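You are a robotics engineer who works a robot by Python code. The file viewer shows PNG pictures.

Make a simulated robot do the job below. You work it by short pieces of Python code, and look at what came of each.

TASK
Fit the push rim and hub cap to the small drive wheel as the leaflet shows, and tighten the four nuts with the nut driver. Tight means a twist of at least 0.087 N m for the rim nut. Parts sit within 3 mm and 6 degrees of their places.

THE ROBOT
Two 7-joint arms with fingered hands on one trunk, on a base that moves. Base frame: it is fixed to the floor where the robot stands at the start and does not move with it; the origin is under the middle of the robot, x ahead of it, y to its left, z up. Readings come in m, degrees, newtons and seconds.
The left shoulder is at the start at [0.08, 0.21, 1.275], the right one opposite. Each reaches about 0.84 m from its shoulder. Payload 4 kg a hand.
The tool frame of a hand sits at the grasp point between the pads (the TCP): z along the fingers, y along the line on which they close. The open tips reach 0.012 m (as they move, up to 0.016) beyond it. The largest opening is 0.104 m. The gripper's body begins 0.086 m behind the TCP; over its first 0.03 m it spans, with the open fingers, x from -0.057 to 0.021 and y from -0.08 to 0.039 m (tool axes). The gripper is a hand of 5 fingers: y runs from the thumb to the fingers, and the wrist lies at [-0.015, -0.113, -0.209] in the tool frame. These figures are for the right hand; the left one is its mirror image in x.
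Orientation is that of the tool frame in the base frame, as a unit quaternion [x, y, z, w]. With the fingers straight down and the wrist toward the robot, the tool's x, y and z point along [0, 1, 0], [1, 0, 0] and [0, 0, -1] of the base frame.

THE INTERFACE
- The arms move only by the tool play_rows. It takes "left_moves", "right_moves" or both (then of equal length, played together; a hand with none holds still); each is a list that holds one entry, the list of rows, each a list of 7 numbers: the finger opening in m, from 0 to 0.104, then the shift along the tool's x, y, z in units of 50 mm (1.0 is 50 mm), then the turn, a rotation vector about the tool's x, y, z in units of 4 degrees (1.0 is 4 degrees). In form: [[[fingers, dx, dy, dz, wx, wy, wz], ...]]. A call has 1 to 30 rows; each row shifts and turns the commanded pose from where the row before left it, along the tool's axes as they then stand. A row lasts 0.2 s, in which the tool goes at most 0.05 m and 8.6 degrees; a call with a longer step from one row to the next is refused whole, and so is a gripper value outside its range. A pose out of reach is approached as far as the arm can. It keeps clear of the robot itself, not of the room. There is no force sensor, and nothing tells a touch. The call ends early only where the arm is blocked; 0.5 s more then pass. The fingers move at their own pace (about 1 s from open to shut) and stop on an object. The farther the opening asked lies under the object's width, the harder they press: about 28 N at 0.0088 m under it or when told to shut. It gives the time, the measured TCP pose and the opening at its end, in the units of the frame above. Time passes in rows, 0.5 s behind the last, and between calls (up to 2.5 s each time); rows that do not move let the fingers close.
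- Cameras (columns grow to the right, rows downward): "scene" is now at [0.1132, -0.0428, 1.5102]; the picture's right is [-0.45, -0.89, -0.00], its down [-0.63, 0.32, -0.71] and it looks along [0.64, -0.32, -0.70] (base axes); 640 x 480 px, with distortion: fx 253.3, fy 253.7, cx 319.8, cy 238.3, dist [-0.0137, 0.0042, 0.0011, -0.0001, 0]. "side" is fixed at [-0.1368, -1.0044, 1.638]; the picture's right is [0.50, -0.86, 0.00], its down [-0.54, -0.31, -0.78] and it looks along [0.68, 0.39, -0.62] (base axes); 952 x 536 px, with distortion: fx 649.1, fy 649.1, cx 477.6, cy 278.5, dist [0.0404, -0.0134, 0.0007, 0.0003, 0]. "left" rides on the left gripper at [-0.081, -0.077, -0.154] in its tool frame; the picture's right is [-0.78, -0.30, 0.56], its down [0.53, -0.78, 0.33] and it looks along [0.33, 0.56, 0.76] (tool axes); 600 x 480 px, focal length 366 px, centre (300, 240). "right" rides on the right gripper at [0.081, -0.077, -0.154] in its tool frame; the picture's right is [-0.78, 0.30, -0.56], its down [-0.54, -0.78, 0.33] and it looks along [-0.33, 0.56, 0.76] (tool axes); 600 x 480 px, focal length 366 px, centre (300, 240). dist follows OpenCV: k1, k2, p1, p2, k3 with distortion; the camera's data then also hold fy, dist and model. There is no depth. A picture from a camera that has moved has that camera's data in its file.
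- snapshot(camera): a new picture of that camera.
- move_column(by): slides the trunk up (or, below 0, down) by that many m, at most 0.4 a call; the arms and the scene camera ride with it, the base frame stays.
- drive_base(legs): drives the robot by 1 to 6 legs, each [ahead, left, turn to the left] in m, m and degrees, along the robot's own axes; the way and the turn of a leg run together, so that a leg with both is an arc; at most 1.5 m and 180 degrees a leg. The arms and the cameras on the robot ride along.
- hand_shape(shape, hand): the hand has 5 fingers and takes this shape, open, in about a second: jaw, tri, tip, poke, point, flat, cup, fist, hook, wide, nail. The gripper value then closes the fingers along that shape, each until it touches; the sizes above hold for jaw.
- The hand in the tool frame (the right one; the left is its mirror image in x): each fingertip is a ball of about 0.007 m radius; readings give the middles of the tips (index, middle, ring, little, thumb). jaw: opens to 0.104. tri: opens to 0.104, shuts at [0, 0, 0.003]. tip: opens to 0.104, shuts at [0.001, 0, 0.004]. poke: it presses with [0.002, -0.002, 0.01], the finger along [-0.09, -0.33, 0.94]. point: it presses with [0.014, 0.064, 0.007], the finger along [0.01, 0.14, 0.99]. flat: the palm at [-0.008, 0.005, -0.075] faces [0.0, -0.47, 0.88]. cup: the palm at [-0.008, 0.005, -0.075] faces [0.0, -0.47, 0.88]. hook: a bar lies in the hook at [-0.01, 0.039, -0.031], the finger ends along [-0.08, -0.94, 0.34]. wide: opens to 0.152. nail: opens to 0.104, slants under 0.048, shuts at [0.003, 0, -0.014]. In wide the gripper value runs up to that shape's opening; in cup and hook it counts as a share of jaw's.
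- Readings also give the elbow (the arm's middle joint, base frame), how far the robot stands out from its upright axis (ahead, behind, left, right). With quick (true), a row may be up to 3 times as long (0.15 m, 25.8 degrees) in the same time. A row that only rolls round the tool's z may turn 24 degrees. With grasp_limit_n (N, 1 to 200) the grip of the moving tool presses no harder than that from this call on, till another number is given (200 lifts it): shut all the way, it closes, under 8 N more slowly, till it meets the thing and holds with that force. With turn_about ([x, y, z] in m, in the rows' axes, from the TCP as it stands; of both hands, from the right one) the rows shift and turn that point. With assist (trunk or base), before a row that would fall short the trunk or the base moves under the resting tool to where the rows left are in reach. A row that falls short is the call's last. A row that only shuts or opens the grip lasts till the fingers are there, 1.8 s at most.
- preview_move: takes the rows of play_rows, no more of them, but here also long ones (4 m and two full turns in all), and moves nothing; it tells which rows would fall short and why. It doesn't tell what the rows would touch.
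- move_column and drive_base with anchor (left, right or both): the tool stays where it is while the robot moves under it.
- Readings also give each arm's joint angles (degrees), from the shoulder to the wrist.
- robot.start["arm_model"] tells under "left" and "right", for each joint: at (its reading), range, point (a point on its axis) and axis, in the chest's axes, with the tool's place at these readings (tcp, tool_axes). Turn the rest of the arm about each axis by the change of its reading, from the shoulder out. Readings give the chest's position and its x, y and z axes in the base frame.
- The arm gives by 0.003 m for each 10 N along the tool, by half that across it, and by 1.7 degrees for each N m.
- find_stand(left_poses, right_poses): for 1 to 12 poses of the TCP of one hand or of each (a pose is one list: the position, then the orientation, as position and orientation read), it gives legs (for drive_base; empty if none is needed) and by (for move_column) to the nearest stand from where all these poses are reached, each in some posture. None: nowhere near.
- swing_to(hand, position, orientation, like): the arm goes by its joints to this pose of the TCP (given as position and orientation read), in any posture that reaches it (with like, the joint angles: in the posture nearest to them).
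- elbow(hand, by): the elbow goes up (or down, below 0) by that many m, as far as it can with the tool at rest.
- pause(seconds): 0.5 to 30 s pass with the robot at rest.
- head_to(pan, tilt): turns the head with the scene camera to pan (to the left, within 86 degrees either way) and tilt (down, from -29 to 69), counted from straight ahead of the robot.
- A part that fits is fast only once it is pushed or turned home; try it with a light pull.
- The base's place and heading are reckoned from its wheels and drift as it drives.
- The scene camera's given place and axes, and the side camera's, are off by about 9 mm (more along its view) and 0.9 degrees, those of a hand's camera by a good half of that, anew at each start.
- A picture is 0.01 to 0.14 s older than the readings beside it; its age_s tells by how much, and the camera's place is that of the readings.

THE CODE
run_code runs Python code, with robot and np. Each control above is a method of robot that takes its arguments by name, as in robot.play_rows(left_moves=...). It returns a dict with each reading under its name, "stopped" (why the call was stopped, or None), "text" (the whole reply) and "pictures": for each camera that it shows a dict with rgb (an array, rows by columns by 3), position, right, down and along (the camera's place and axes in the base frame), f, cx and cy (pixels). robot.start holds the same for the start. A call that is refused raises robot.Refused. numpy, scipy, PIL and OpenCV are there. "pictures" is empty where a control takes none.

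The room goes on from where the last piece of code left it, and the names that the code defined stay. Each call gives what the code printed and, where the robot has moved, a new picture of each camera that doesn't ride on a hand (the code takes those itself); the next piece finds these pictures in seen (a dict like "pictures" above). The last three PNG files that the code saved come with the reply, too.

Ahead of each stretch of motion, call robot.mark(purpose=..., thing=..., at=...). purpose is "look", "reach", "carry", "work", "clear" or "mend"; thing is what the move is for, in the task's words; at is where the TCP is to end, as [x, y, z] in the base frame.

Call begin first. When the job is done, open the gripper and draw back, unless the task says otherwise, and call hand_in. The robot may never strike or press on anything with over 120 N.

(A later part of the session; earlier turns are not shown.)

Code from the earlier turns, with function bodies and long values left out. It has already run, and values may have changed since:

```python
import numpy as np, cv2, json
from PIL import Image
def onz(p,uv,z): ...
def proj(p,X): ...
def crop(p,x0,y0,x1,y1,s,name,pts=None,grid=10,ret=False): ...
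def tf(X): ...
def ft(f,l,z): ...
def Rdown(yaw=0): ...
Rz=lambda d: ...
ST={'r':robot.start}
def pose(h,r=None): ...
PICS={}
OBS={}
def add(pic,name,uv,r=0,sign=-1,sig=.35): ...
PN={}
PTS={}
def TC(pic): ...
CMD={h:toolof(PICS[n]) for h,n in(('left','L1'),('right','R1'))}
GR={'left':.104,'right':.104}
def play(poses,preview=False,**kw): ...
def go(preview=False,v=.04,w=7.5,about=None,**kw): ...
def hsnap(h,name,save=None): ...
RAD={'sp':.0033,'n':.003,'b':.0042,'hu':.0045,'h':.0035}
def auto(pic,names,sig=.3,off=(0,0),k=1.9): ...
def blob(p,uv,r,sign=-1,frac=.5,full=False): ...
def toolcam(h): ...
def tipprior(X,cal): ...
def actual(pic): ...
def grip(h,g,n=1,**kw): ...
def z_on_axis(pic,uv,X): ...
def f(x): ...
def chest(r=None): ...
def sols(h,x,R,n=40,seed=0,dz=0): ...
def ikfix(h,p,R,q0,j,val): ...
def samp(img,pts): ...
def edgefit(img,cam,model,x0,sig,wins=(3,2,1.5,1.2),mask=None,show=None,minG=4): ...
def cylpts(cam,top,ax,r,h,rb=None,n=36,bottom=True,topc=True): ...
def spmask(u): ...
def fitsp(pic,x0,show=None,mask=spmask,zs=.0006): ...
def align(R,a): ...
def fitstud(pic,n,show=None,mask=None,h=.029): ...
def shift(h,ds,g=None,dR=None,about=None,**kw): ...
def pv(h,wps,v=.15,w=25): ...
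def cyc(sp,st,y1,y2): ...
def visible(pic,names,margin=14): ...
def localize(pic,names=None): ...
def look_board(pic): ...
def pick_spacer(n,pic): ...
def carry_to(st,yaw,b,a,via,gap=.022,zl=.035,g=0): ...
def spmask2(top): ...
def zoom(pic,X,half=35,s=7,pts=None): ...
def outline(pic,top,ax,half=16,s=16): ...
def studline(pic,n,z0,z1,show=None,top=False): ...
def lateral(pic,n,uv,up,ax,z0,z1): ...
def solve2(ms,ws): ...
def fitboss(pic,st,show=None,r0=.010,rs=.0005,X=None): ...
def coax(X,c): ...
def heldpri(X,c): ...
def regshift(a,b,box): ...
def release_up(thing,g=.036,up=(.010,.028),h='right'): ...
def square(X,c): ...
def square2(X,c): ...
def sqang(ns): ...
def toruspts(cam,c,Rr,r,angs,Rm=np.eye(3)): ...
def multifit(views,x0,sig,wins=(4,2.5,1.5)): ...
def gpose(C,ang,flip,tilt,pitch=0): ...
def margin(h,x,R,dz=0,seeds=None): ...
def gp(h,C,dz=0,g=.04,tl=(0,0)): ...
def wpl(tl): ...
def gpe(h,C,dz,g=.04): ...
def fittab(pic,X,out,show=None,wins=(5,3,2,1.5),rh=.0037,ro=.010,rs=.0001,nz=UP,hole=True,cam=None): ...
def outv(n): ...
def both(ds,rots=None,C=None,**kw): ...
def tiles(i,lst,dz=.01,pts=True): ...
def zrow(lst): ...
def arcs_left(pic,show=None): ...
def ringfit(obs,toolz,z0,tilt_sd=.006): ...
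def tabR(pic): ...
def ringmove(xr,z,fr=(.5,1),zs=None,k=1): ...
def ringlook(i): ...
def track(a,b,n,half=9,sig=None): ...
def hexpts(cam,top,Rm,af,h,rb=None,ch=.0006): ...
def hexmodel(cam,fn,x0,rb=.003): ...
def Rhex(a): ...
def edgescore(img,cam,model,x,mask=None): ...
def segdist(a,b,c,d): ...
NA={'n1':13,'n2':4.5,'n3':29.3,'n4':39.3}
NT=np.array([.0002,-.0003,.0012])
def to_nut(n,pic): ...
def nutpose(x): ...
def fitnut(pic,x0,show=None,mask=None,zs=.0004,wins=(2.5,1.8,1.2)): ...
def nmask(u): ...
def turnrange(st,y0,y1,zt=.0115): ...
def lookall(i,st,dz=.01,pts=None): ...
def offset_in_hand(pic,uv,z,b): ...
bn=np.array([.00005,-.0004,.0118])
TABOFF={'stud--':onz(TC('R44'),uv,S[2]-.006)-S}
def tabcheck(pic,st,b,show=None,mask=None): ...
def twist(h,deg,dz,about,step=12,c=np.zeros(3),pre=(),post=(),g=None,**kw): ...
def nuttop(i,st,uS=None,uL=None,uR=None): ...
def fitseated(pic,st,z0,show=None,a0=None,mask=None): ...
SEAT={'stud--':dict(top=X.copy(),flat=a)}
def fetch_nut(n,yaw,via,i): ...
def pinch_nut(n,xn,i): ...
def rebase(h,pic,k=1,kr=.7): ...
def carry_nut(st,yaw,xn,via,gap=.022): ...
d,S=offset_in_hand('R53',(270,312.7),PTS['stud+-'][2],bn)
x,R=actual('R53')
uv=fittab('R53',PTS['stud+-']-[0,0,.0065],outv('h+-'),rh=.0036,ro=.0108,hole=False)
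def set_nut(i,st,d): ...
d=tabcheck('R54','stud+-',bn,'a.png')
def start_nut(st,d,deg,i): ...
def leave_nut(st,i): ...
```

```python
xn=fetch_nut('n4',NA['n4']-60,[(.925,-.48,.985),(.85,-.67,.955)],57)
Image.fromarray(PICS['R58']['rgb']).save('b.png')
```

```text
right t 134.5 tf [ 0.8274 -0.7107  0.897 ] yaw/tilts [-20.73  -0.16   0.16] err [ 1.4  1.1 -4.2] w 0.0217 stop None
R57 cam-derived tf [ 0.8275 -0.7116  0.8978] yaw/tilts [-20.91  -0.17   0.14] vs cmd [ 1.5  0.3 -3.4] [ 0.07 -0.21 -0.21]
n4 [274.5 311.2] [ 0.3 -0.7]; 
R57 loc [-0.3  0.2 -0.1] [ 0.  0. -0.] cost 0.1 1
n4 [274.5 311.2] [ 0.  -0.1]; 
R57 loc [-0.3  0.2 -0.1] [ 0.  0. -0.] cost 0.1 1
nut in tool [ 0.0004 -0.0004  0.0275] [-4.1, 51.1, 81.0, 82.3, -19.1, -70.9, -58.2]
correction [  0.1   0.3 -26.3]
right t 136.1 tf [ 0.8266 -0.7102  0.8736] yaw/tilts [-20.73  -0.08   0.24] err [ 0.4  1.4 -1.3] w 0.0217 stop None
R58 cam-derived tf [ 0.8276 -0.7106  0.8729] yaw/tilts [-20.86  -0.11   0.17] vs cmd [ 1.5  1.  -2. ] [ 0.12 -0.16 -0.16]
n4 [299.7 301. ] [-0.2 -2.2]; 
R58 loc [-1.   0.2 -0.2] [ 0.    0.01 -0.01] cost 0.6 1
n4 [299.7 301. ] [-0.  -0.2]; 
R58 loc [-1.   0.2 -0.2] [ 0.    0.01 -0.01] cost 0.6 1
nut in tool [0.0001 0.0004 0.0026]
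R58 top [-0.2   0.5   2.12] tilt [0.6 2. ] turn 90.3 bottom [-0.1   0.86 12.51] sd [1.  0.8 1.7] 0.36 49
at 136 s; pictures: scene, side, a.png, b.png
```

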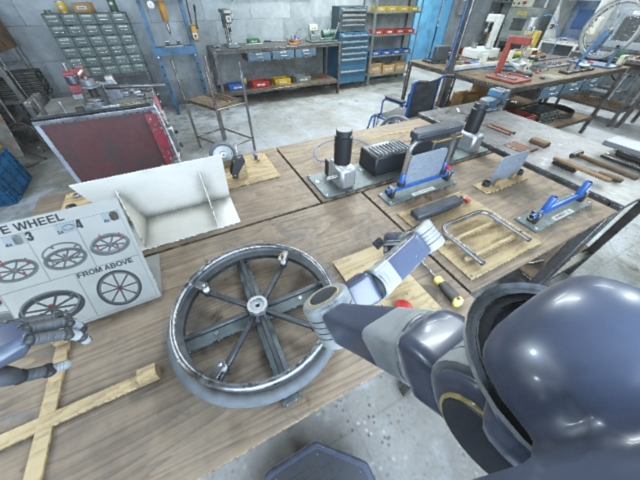

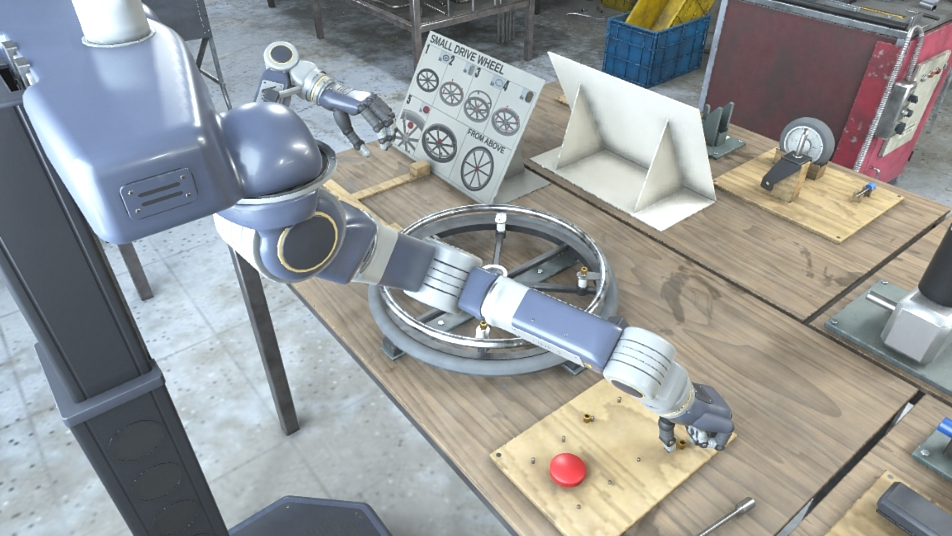

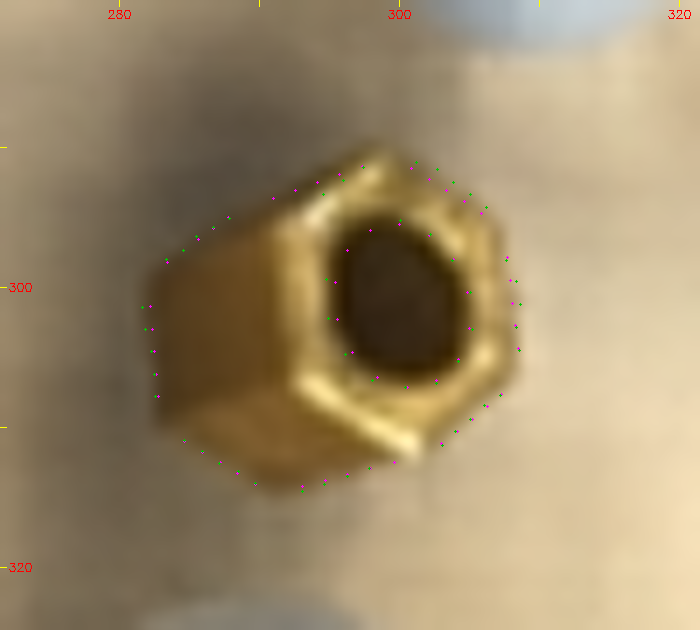

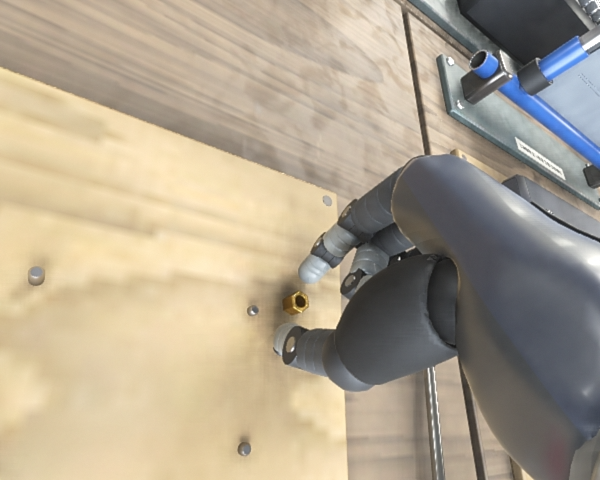

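```python
print(add('R58','b3',(327.3,201),8,sig=.4),add('R58','p1',(37,273.5),sig=.8));localize('R58')
x,R=actual('R58');t=R.T@(PTS['n4']-x);print(t,[(n,np.round(proj(TC('R58'),PTS[n])[0]-OBS[('R58',n)][0],1)) for (q,n) in OBS if q=='R58'])
xn=fitnut('R58',np.r_[t,0,0,np.pi/2],zs=.0002)[0]
rebase('right','R58',k=.5)
xn=pinch_nut('n4',xn,59)
carry_nut('stud++',88,xn,[(.86,-.58,.98),(.93,-.25,.99)])
lookall(60,'stud++',.015)
xn,an=fitnut('R60',xn,None,nmask)
Image.fromarray(np.hstack([PICS['R60']['rgb'],crop(PICS['R60'],240,290,320,338,10,None,ret=True)])).save('a.png')
```

```text
[326.7977 200.3099] [ 37.  273.5]
R58 loc [-0.9  0.9  0.8] [ 0.01  0.01 -0.03] cost 2.5 3
[-0.0006  0.0009  0.0035] [('n4', array([0.3, 0.4])), ('b3', array([0. , 0.2])), ('p1', array([-0.6, -1. ]))]
R58 top [-0.9   1.18  3.36] tilt [1.7 1.2] turn 89.9 bottom [-0.59  1.4  13.75] sd [1.  0.9 1.8] 0.43 50
trim [ 0.3 -1.2 -1. ]
right t 138.0 tf [ 0.8272 -0.7128  0.8739] yaw/tilts [-20.73  -0.08   0.24] err [ 0.2 -1.   0.6] w 0.0043 stop None
R59 cam-derived tf [ 0.8283 -0.7121  0.8729] yaw/tilts [-20.78  -0.19   0.18] vs cmd [ 1.3 -0.3 -0.3] [ 0.01 -0.13  0.05]
R59 top [0.57 1.67 1.29] tilt [-0.4 -3.8] turn 84.4 bottom [ 0.5   0.97 11.67] sd [1.1 1.5 3.3] 0.44 20
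right t 143.3 tf [ 0.9473 -0.165   0.9651] yaw/tilts [88.24 -0.02  0.11] err [-1.8 -0.7  0.7] w 0.0046 stop None
[-28.6, 70.5, 55.2, 31.1, -13.7, -86.4, -86.1]
R60 cam-derived tf [ 0.946  -0.1639  0.9641] yaw/tilts [88.09 -0.12  0.05] vs cmd [-3.1  0.4 -0.4] [0.12 0.04 0.09]
L60 cam-derived tf [0.7999 0.0456 1.0502] yaw/tilts [-60.03 -27.28 -11.07] vs cmd [-0.1  0.6  0.2] [-0.28 -0.07  0.28]
R60 top [1.   2.3  1.35] tilt [-1.4 -8. ] turn 91.7 bottom [ 0.75  0.85 11.65] sd [1.4 1.4 2.7] 0.45 18
at 143 s; pictures: scene, side, b.png, c.png, a.png
```

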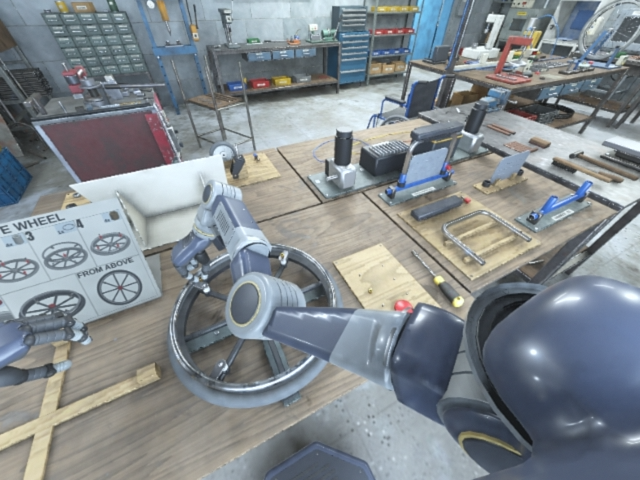

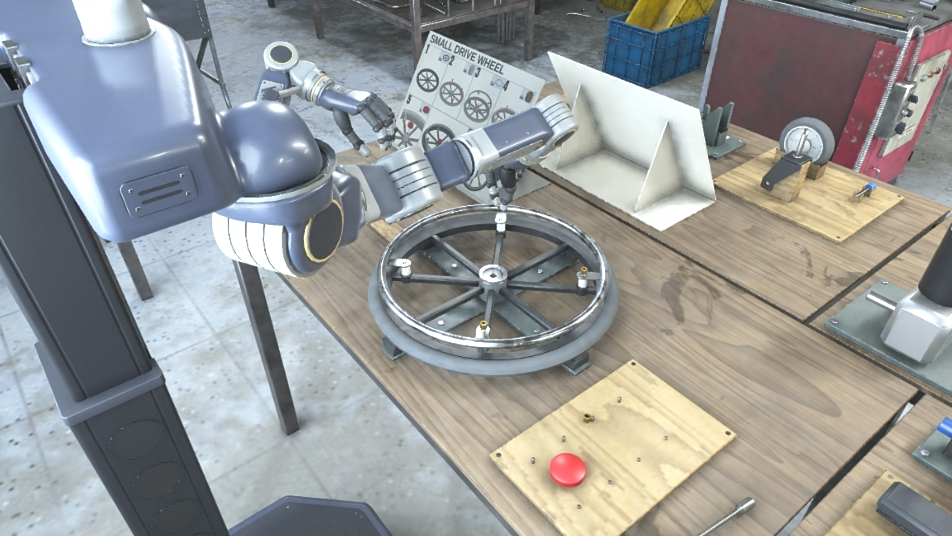

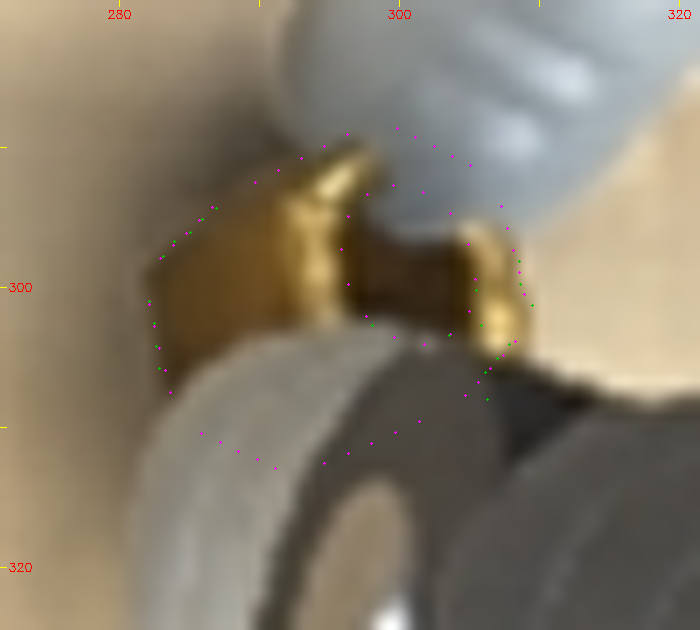

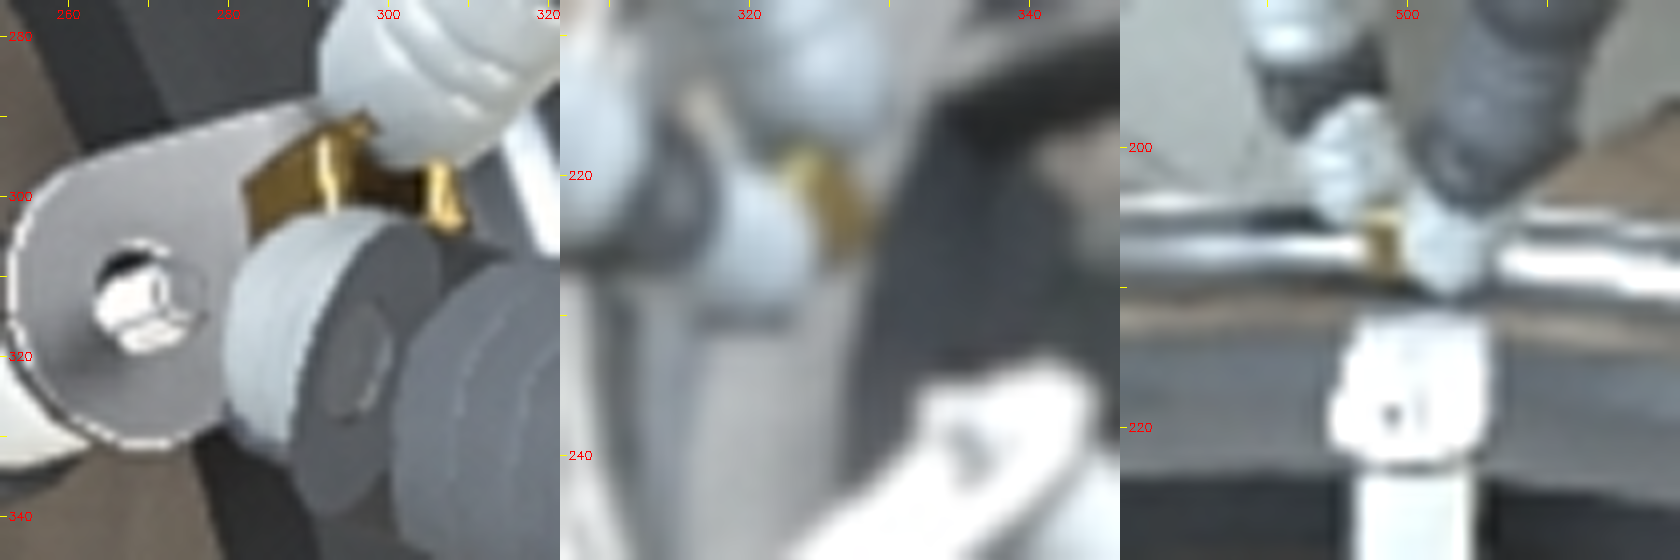

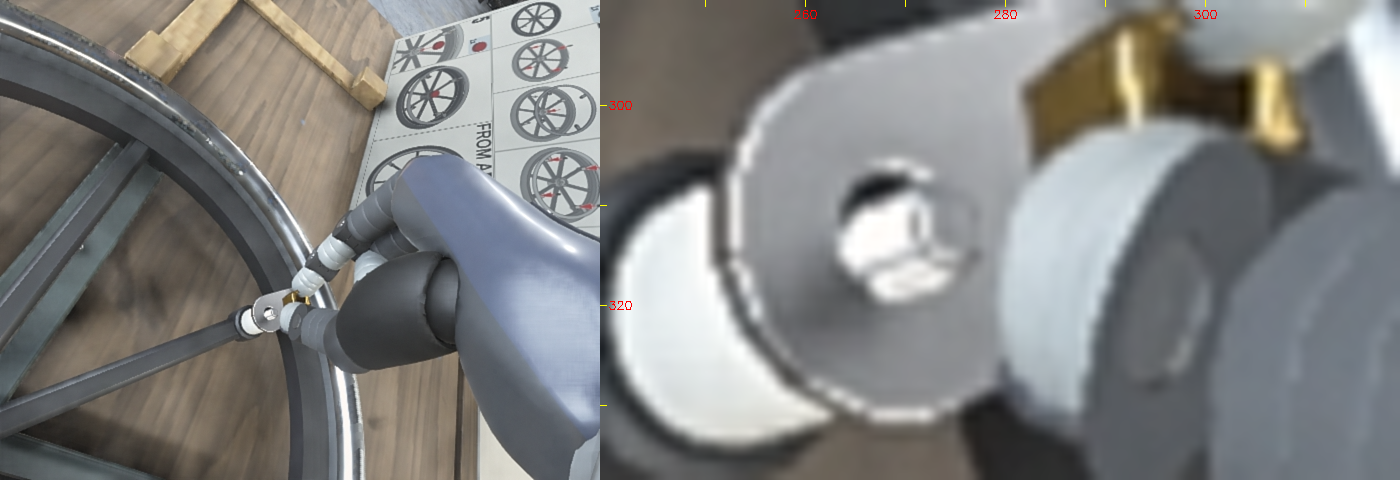

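```python
add('R60','stud++',(274.2,312.3),sig=.8);localize('R60')
bn3=np.array([0,.00115,.0128])
d,S=offset_in_hand('R60',(274.2,312.3),PTS['stud++'][2],bn3);print(tf(PTS['stud++']))
x,R=actual('R60');pts=[x+R@(bn3-[0,0,.0104]),x+R@bn3,S,S-[0,0,.0065]]
Image.fromarray(np.hstack([zoom('L60',S+[0,0,.012],18,18,pts),zoom('S60',S+[0,0,.012],18,18,pts)])).save('a.png')
print(proj(TC('L60'),pts),proj(TC('S60'),pts))
```

```text
R60 loc [ 0.1 -1.8 -0.4] [-0.02  0.   -0.01] cost 2.3 1
tf [ 0.9468 -0.1657  0.9636] yaw/tilts [88.08 -0.1   0.05] stud [ 0.9489 -0.1643  0.9306] foot-stud [-2.07 -0.3  20.21]
[ 0.949  -0.1647  0.9306]
[[321.6359 219.8993]
 [326.5833 225.5936]
 [334.657  236.9175]
 [337.5982 240.2916]] [[499.9903 204.47  ]
 [499.8843 208.9785]
 [500.3927 217.1919]
 [500.3325 219.9314]]
at 143 s; pictures: a.png
```

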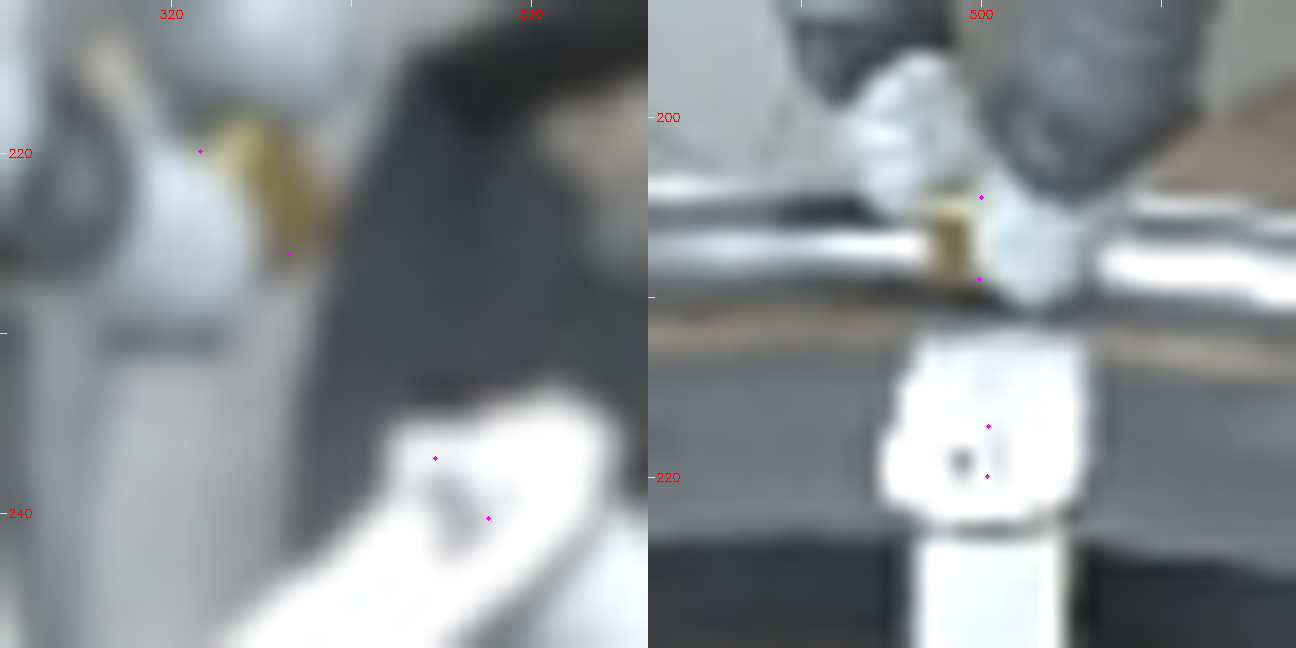

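```python
uv=fittab('R60',S-[0,0,.0065],outv('h++'),rh=.0036,ro=.0108,hole=False);TABOFF['stud++']=onz(TC('R60'),uv,S[2]-.0065)-S;print(tf(TABOFF['stud++'])*1e3)
d=d+ft(-.0002,.0001,0);bn0=bn.copy();bn=bn3
set_nut(61,'stud++',d)
PN['R61']=np.zeros(6);d=tabcheck('R61','stud++',bn,'a.png')
x,R=actual('R61');print('height check: hand came down',(pose('right',PICS['R60']['read'])[0]-pose('right')[0])[2],(actual('R60')[0]-x)[2])
```

```text
R60 tab [267.23 313.4 ] [-1.5  -0.93] r [ 3.6  10.82] 0.47 36
[-1.1195  0.0694 -6.5   ]
right t 144.4 tf [ 0.9493 -0.1638  0.9433] yaw/tilts [88.24 -0.02  0.11] err [-2.1  0.3 -1.4] w 0.0046 stop None
R61 cam-derived tf [ 0.9499 -0.1641  0.9429] yaw/tilts [88.11  0.04  0.11] vs cmd [-1.5  0.  -1.8] [-0.03  0.11  0.11]
L61 cam-derived tf [0.7999 0.0457 1.05  ] yaw/tilts [-60.03 -27.28 -11.07] vs cmd [-0.1  0.7  0. ] [-0.27 -0.07  0.29]
R61 foot-stud [-0.09 -0.16 -0.52] sd [0.06 0.06] 0.48 27
height check: hand came down 0.02179999999999993 0.020731072116622395
at 144 s; pictures: scene, side, c.png, a.png
```

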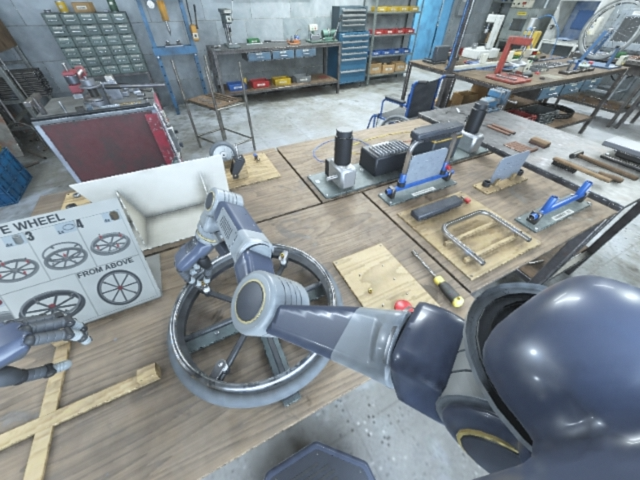

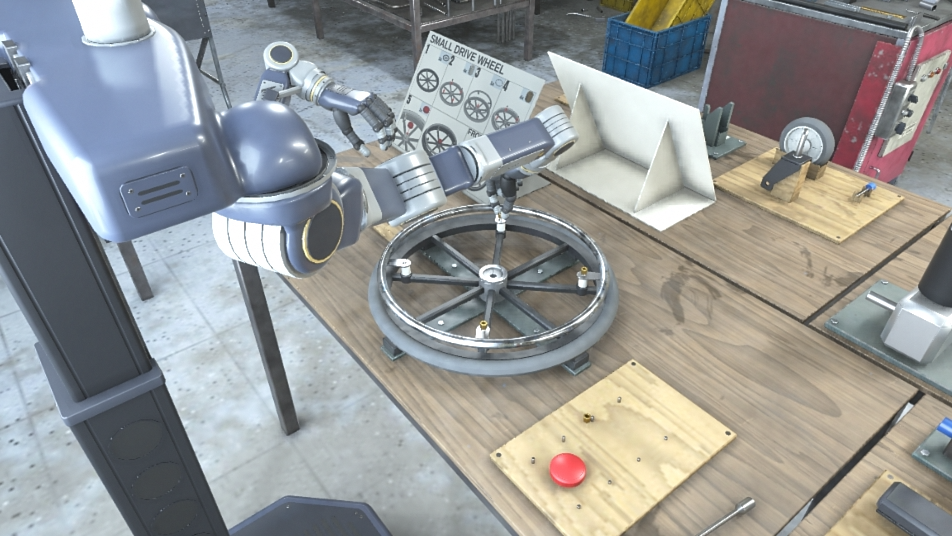

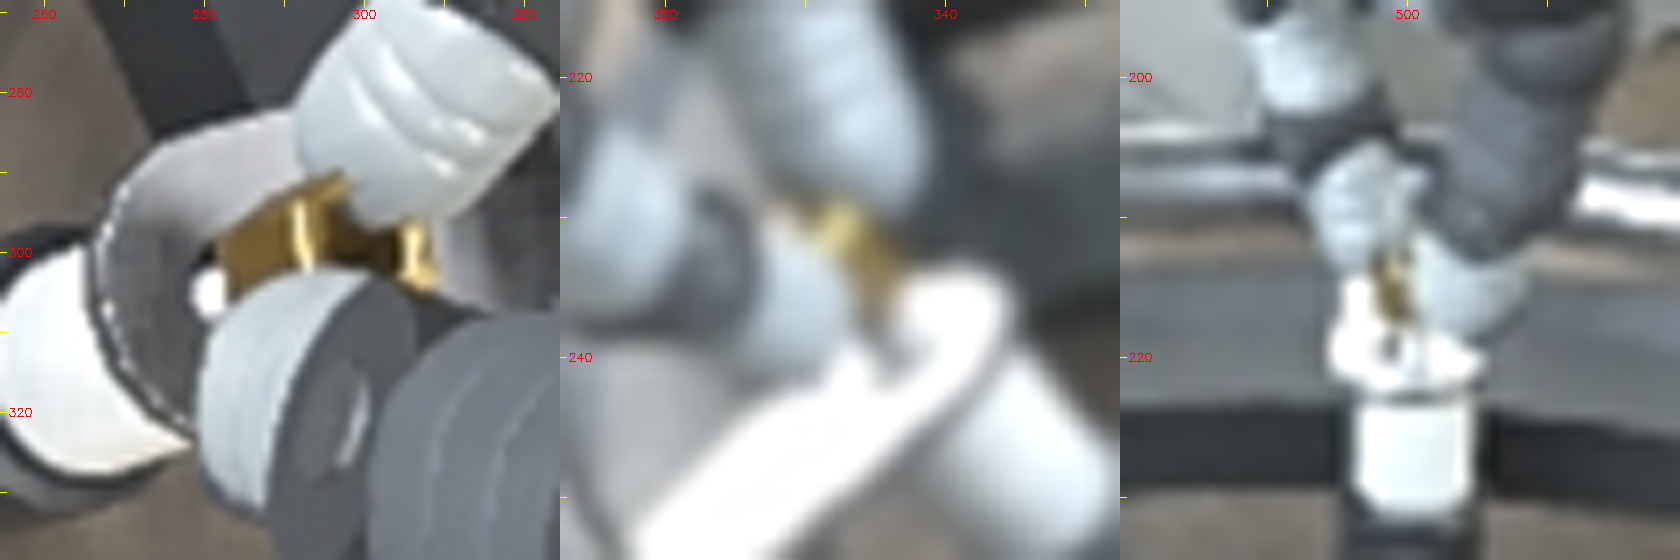

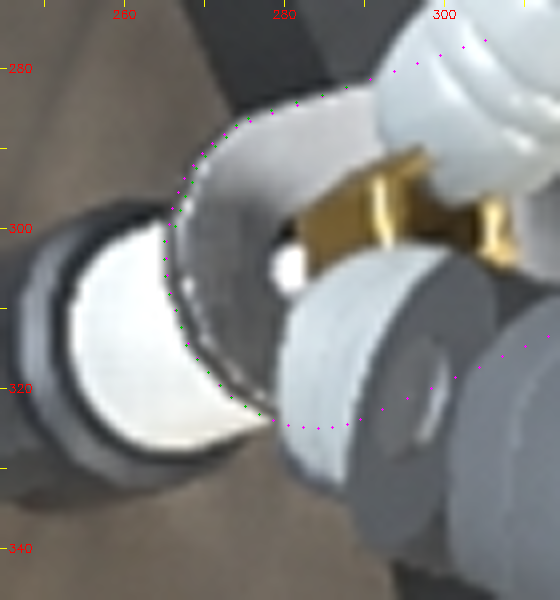

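```python
print(d,bn,bn0,GR, tf(CMD['right'][0]))
```

```text
[-0.0001 -0.0001 -0.0005] [0.     0.0011 0.0128] [ 0.0001 -0.0004  0.0118] {'left': 0.035, 'right': 0.0} [ 0.9513 -0.1641  0.9447]
at 144 s; pictures: none, as the robot has not moved
```

```python
print({k:np.round(tf(v),4).tolist() for k,v in PTS.items()})
```

```text
{'sp1': [0.8062, -0.5824, 0.8799], 'sp2': [0.8641, -0.6145, 0.88], 'sp3': [0.8853, -0.7141, 0.8801], 'sp4': [0.7747, -0.6766, 0.88], 'b1': [0.9019, -0.5587, 0.8607], 'b3': [0.9006, -0.7385, 0.8606], 'hub': [0.8336, -0.2785, 0.909], 'n1': [0.7558, -0.5921, 0.8701], 'n2': [0.7944, -0.6218, 0.8702], 'n3': [0.8821, -0.6629, 0.8702], 'n4': [0.827, -0.7109, 0.8702], 'stud++': [0.949, -0.1647, 0.9306], 'stud+-': [0.9477, -0.3938, 0.93], 'stud--': [0.7185, -0.3924, 0.9304], 'stud-+': [0.7199, -0.1633, 0.9302], 'bolt1': [0.8346, -0.1578, 0.8622], 'bolt2': [0.9536, -0.2793, 0.8624], 'bolt3': [0.8331, -0.3983, 0.8622], 'b2': [0.6119, -0.5567, 0.8606], 'bolt4': [0.7145, -0.2763, 0.8615], 'h++': [0.9175, 0.3156, 0.8833], 'h+-': [0.9158, 0.0866, 0.8834], 'h--': [0.6868, 0.0882, 0.8837], 'h-+': [0.6884, 0.3173, 0.8835], 'b4': [0.6107, -0.737, 0.8607], 'dh': [0.6152, -0.7949, 0.881], 'p1': [0.8219, -0.5979, 0.869], 'p2': [0.7617, -0.5975, 0.8698], 'p3': [0.8213, -0.6877, 0.8638], 'p4': [0.761, -0.6871, 0.8643], 'held8': [0.718, -0.3929, 0.9728], 'held14': [0.9481, -0.1633, 0.9741], 'boss++': [0.949, -0.1647, 0.9002], 'held16': [0.9512, -0.165, 0.9526], 'held27': [0.9463, -0.3911, 0.9734]}
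at 144 s; pictures: none, as the robot has not moved
```

```python
start_nut('stud++',d,138,62)
```

```text
right t 148.8 tf [ 0.9488 -0.1639  0.9429] yaw/tilts [-49.8   -0.26  -0.02] err [-1.9 -2.   1. ] w 0.0045 stop None
[-48.8, 68.8, 51.5, 27.4, -84.0, -79.7, 82.0] 0.0045
R62 cam-derived tf [ 0.9484 -0.1633  0.9417] yaw/tilts [-49.95  -0.3   -0.09] vs cmd [-2.3 -1.4 -0.2] [-0.29 -0.13  0.05]
L62 cam-derived tf [0.8    0.0455 1.05  ] yaw/tilts [-60.02 -27.28 -11.06] vs cmd [0.  0.5 0. ] [-0.26 -0.08  0.3 ]
at 149 s; pictures: scene, side, c.png
```

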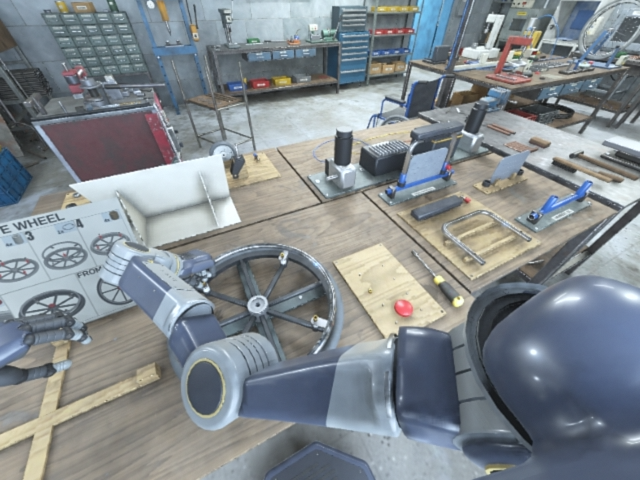

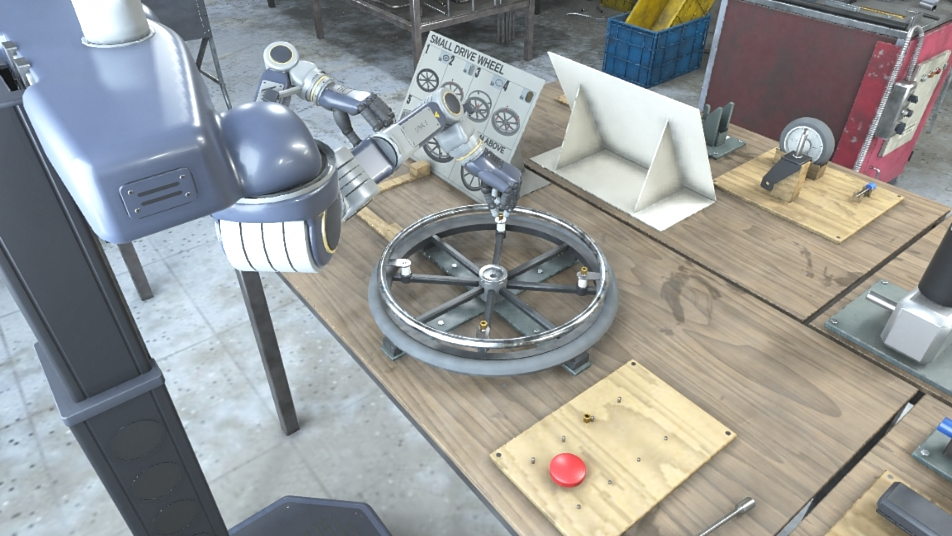

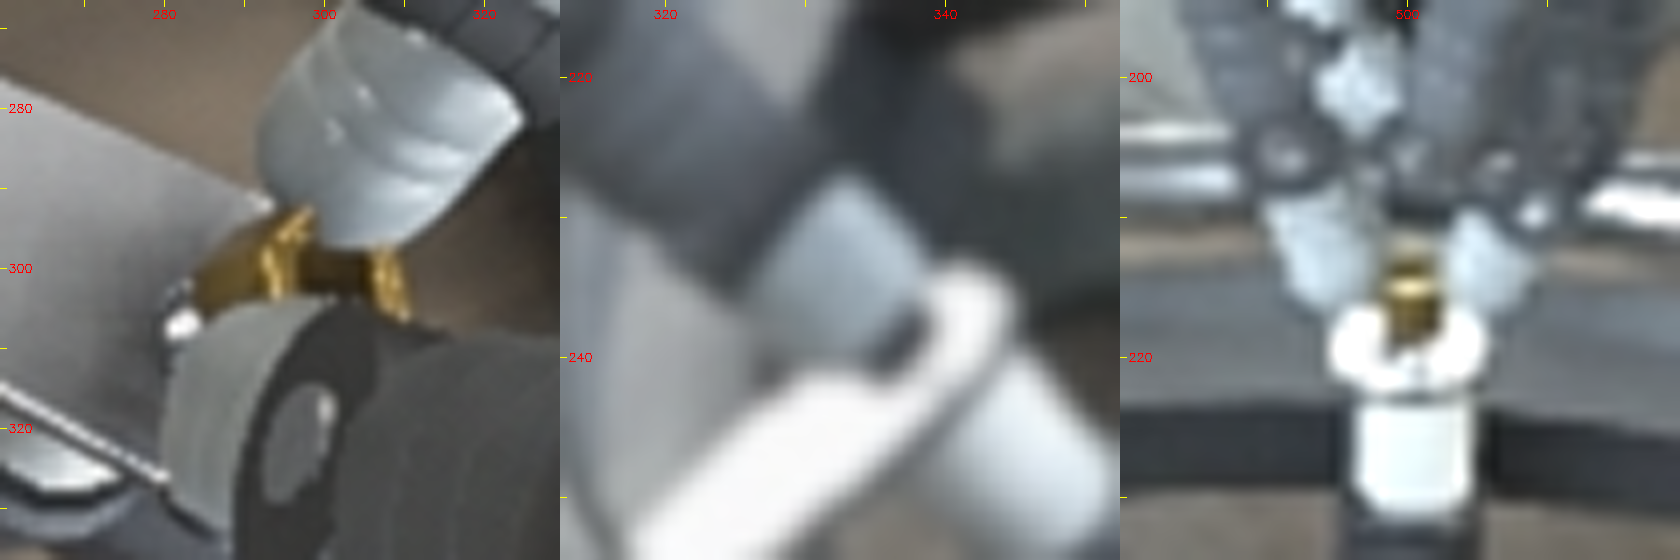

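View /tmp

```text
4.0K	/tmp
```

```python
fitnut('R62',[0,.0008,.0020,0,0,np.pi/2],None,nmask)
leave_nut('stud++',63)
bn=bn0.copy()
```

```text
R62 top [1.47 0.55 2.07] tilt [-15.9   4.9] turn 79.4 bottom [-1.37  1.42 12.04] sd [0.7 1.2 3.1] 0.42 18
right t 150.9 tf [ 0.9483 -0.1637  0.9802] yaw/tilts [-34.12   0.28  -0.36] err [-2.4 -1.7  1.3] w 0.0215 stop None
R63 cam-derived tf [ 0.9501 -0.163   0.9789] yaw/tilts [-33.95   0.27  -0.38] vs cmd [-0.7 -1.1 -0. ] [-0.16  0.44  0.05]
L63 cam-derived tf [0.8001 0.0455 1.05  ] yaw/tilts [-60.02 -27.27 -11.09] vs cmd [0.1 0.5 0. ] [-0.27 -0.05  0.29]
R63 stud++ top px [266.37 314.17] flat normal 13.4 +- 1.5 0.41
side [501.1583 210.344 ] height 16.25
at 151 s; pictures: scene, side, c.png, a.png
```

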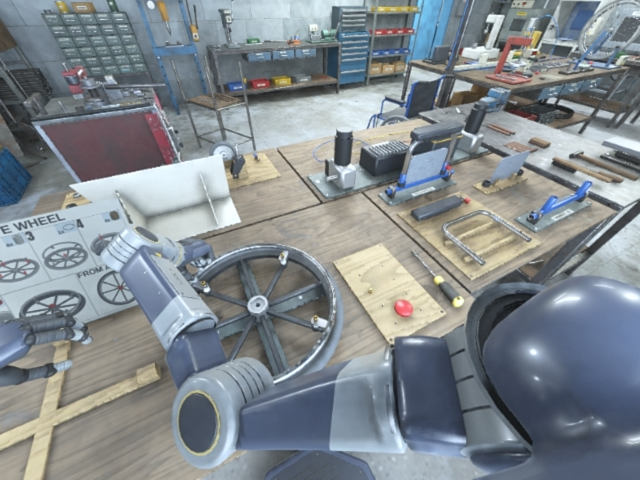

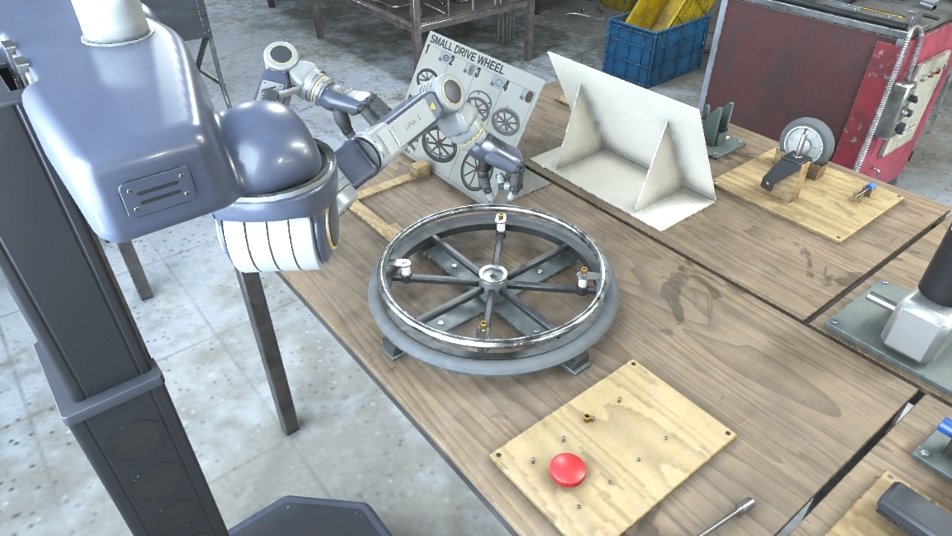

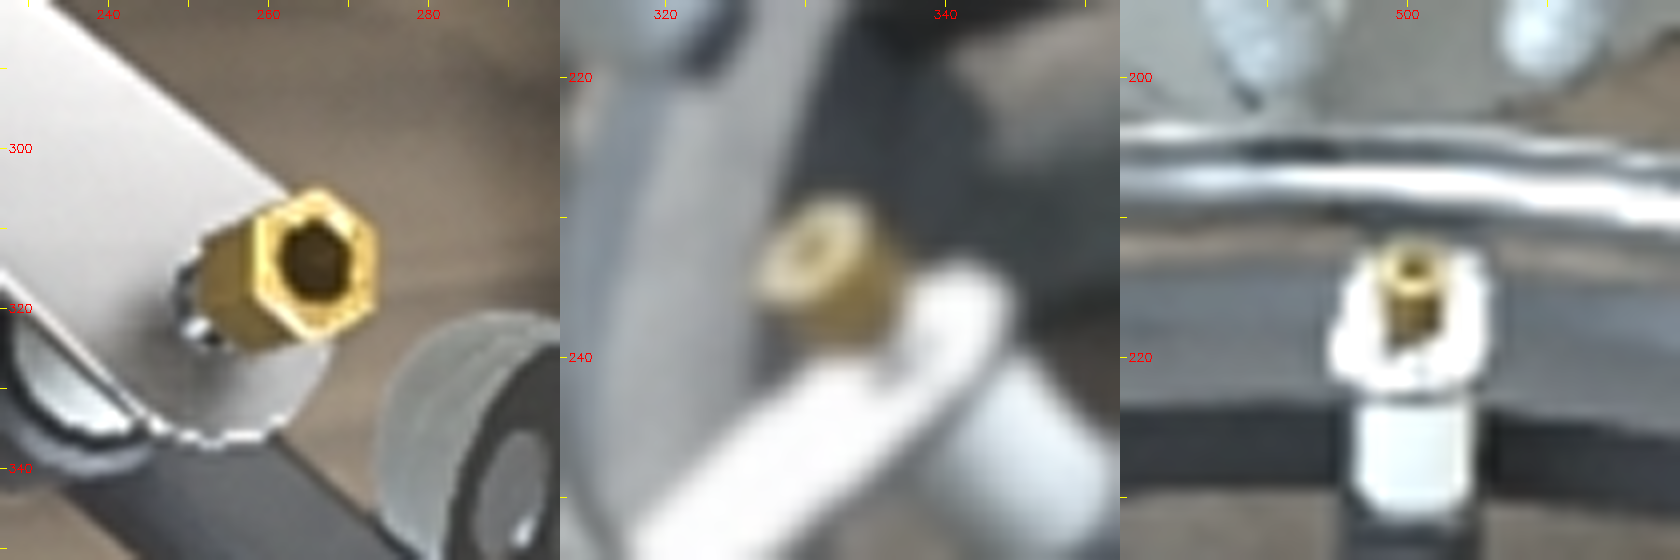

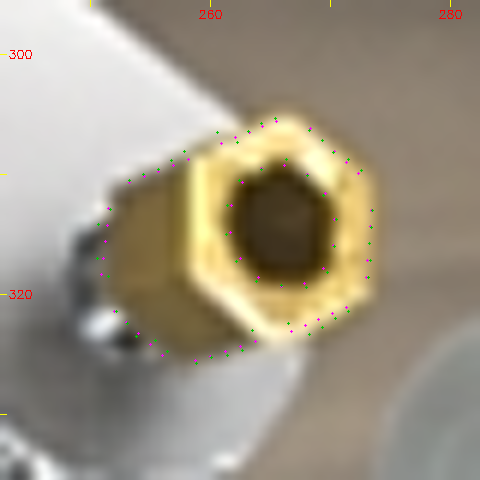

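```python
us=blob(TC('S63'),(500.5,213.7),2.0);print(us,(z_on_axis('S63',us,PTS['stud++'])-PTS['stud++'][2])*1e3)
ul=blob(TC('L63'),(330.6,232.2),2.0);print(ul,(z_on_axis('L63',ul,PTS['stud++'])-PTS['stud++'][2])*1e3)
print(RAD)
print(pv('right',[(ft(.90,-.30,1.0),Rdown(-20),.024),(ft(.80,-.52,.97),Rdown(3),.024),(PTS['n1']+[0,0,.033],Rdown(13),.024)]))
```

```text
[500.6187 213.4688] 8.933713470696825
[329.8408 231.4151] 10.163202232463142
{'sp': 0.0033, 'n': 0.003, 'b': 0.0042, 'hu': 0.0045, 'h': 0.0035}
every row is in reach
at 151 s; pictures: scene, side
```

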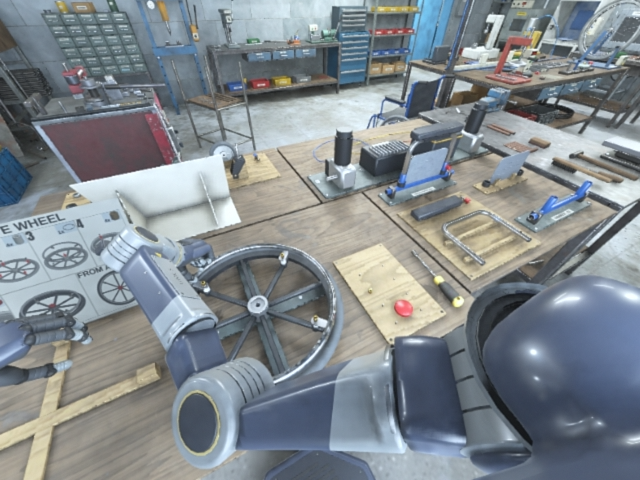

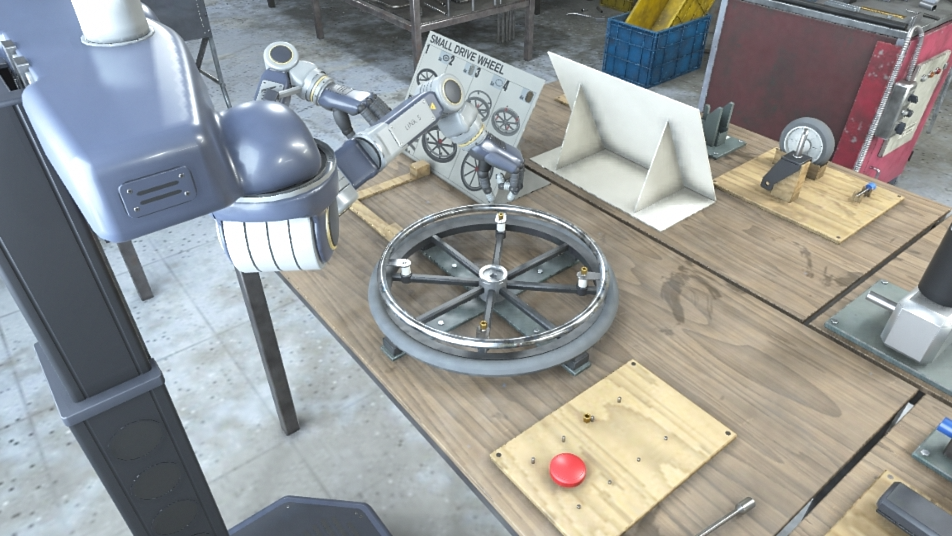

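```python
n='n1';robot.mark(purpose='reach',thing='rim nut',at=PTS[n].tolist())
go(right=[(ft(.90,-.30,1.0),Rdown(-20),.024),(ft(.795,-.53,.975),Rdown(5),.024),(PTS[n]+[0,0,.033]-ft(.001,.001,0),Rdown(13),.024)],w=8.2,v=.045)
hsnap('right','R64');p=TC('R64')
names=['n1','b1','b2','b3','b4','p1','p2','p3','p4','bolt3','dh']
uv=proj(p,np.array([PTS[k] for k in names]));print({k:np.round(u,1).tolist() for k,u in zip(names,uv)})
crop(p,0,0,600,480,2,'a.png',uv,grid=50)
```

```text
right t 154.4 tf [ 0.7504 -0.5951  0.9044] yaw/tilts [12.88  0.16  0.05] err [-4.4 -2.   1.3] w 0.0215 stop None
R64 cam-derived tf [ 0.7506 -0.5953  0.9034] yaw/tilts [12.95  0.25  0.18] vs cmd [-4.2 -2.3  0.3] [ 0.12  0.28 -0.05]
{'n1': [271.0, 302.4], 'b1': [327.5, 148.0], 'b2': [-28.9, 548.9], 'b3': [457.7, 293.2], 'b4': [323.1, 768.3], 'p1': [324.5, 238.4], 'p2': [282.2, 301.3], 'p3': [399.9, 323.5], 'p4': [372.5, 393.9], 'bolt3': [110.1, 9.3], 'dh': [445.3, 842.6]}
at 154 s; pictures: scene, side, a.png
```

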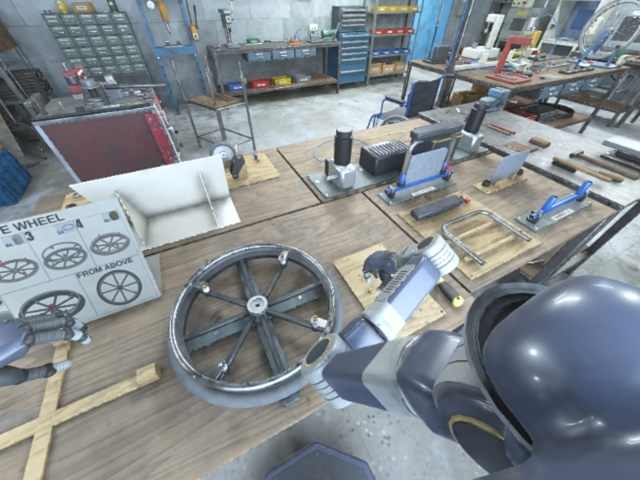

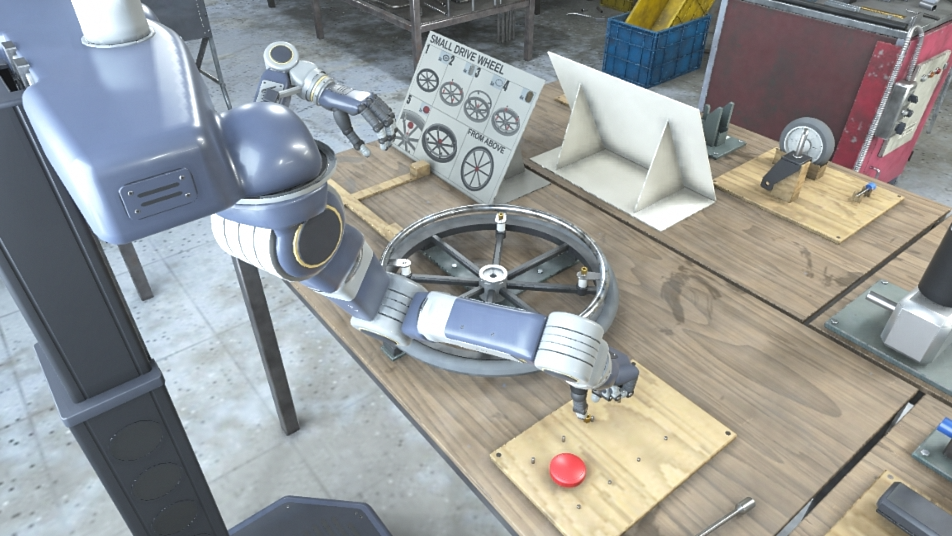

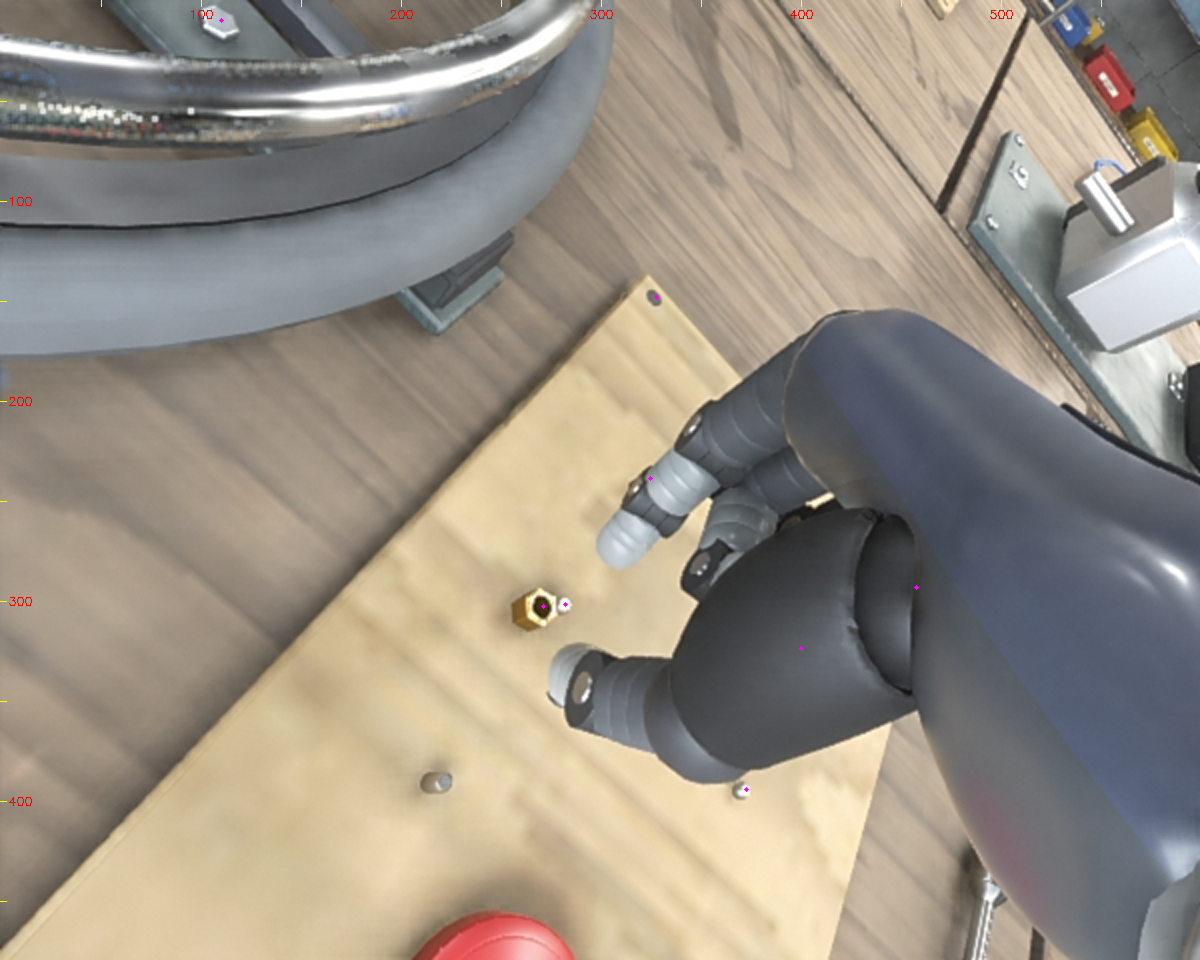

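```python
auto('R64',['n1','b1']);print(add('R64','p2',(282.4,302),3.5,1,.6),add('R64','bolt3',(110,10.5),9,1,.8));localize('R64');auto('R64',['n1','b1']);localize('R64')
x,R=actual('R64');print('nut in tool',R.T@(PTS['n1']-x),'pin',R.T@(PTS['p2']-PTS['n1']),NT)
to_nut('n1','R64')
hsnap('right','R65');auto('R65',['n1','b1']);localize('R65');auto('R65',['n1','b1']);localize('R65')
x,R=actual('R65');t=R.T@(PTS['n1']-x);print('nut in tool',t)
xn=fitnut('R65',np.r_[t,0,0,np.pi/2],'a.png')[0]
crop(PICS['R65'],240,240,360,360,6,'b.png')
```

```text
n1 [270.5 303.2] [-0.5  0.8]; b1 [326.5 148.5] [-1.   0.5]; 
[281.9374 301.8395] [108.9917  11.0657]
R64 loc [ 0.2 -0.   0.6] [ 0.01 -0.02 -0.04] cost 1.8 4
n1 [270.5 303.2] [0.2 0.1]; b1 [326.5 148.5] [-0.3 -0.1]; 
R64 loc [ 0.2 -0.   0.6] [ 0.01 -0.02 -0.04] cost 1.9 4
nut in tool [0.002  0.0057 0.0339] pin [-0.0067  0.0045  0.0004] [ 0.0002 -0.0003  0.0012]
correction [  5.3   3.1 -32.8]
right t 155.7 tf [ 0.7592 -0.5911  0.8727] yaw/tilts [12.88  0.    0.  ] err [-0.9 -1.1  2.3] w 0.0215 stop None
R65 cam-derived tf [ 0.7596 -0.5909  0.8726] yaw/tilts [12.89 -0.02  0.  ] vs cmd [-0.5 -0.9  2.2] [ 0.01 -0.02 -0.11]
n1 [299.8 309.3] [1.9 0.2]; b1 [351.7 136.9] [ 1.2 -0.3]; 
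R65 loc [ 0.   0.5 -0.8] [ 0.01  0.01 -0.01] cost 0.6 2
n1 [299.8 309.3] [0.2 0.1]; b1 [351.7 137. ] [-0.  -0.1]; 
R65 loc [ 0.   0.5 -0.8] [ 0.01  0.01 -0.01] cost 0.6 2
nut in tool [-0.0008 -0.0039  0.0016]
R65 top [-1.07 -3.67  1.85] tilt [-0.6  3.3] turn 89.4 bottom [-1.17 -3.07 12.23] sd [0.7 0.8 1.7] 0.45 49
at 156 s; pictures: scene, side, a.png, b.png
```

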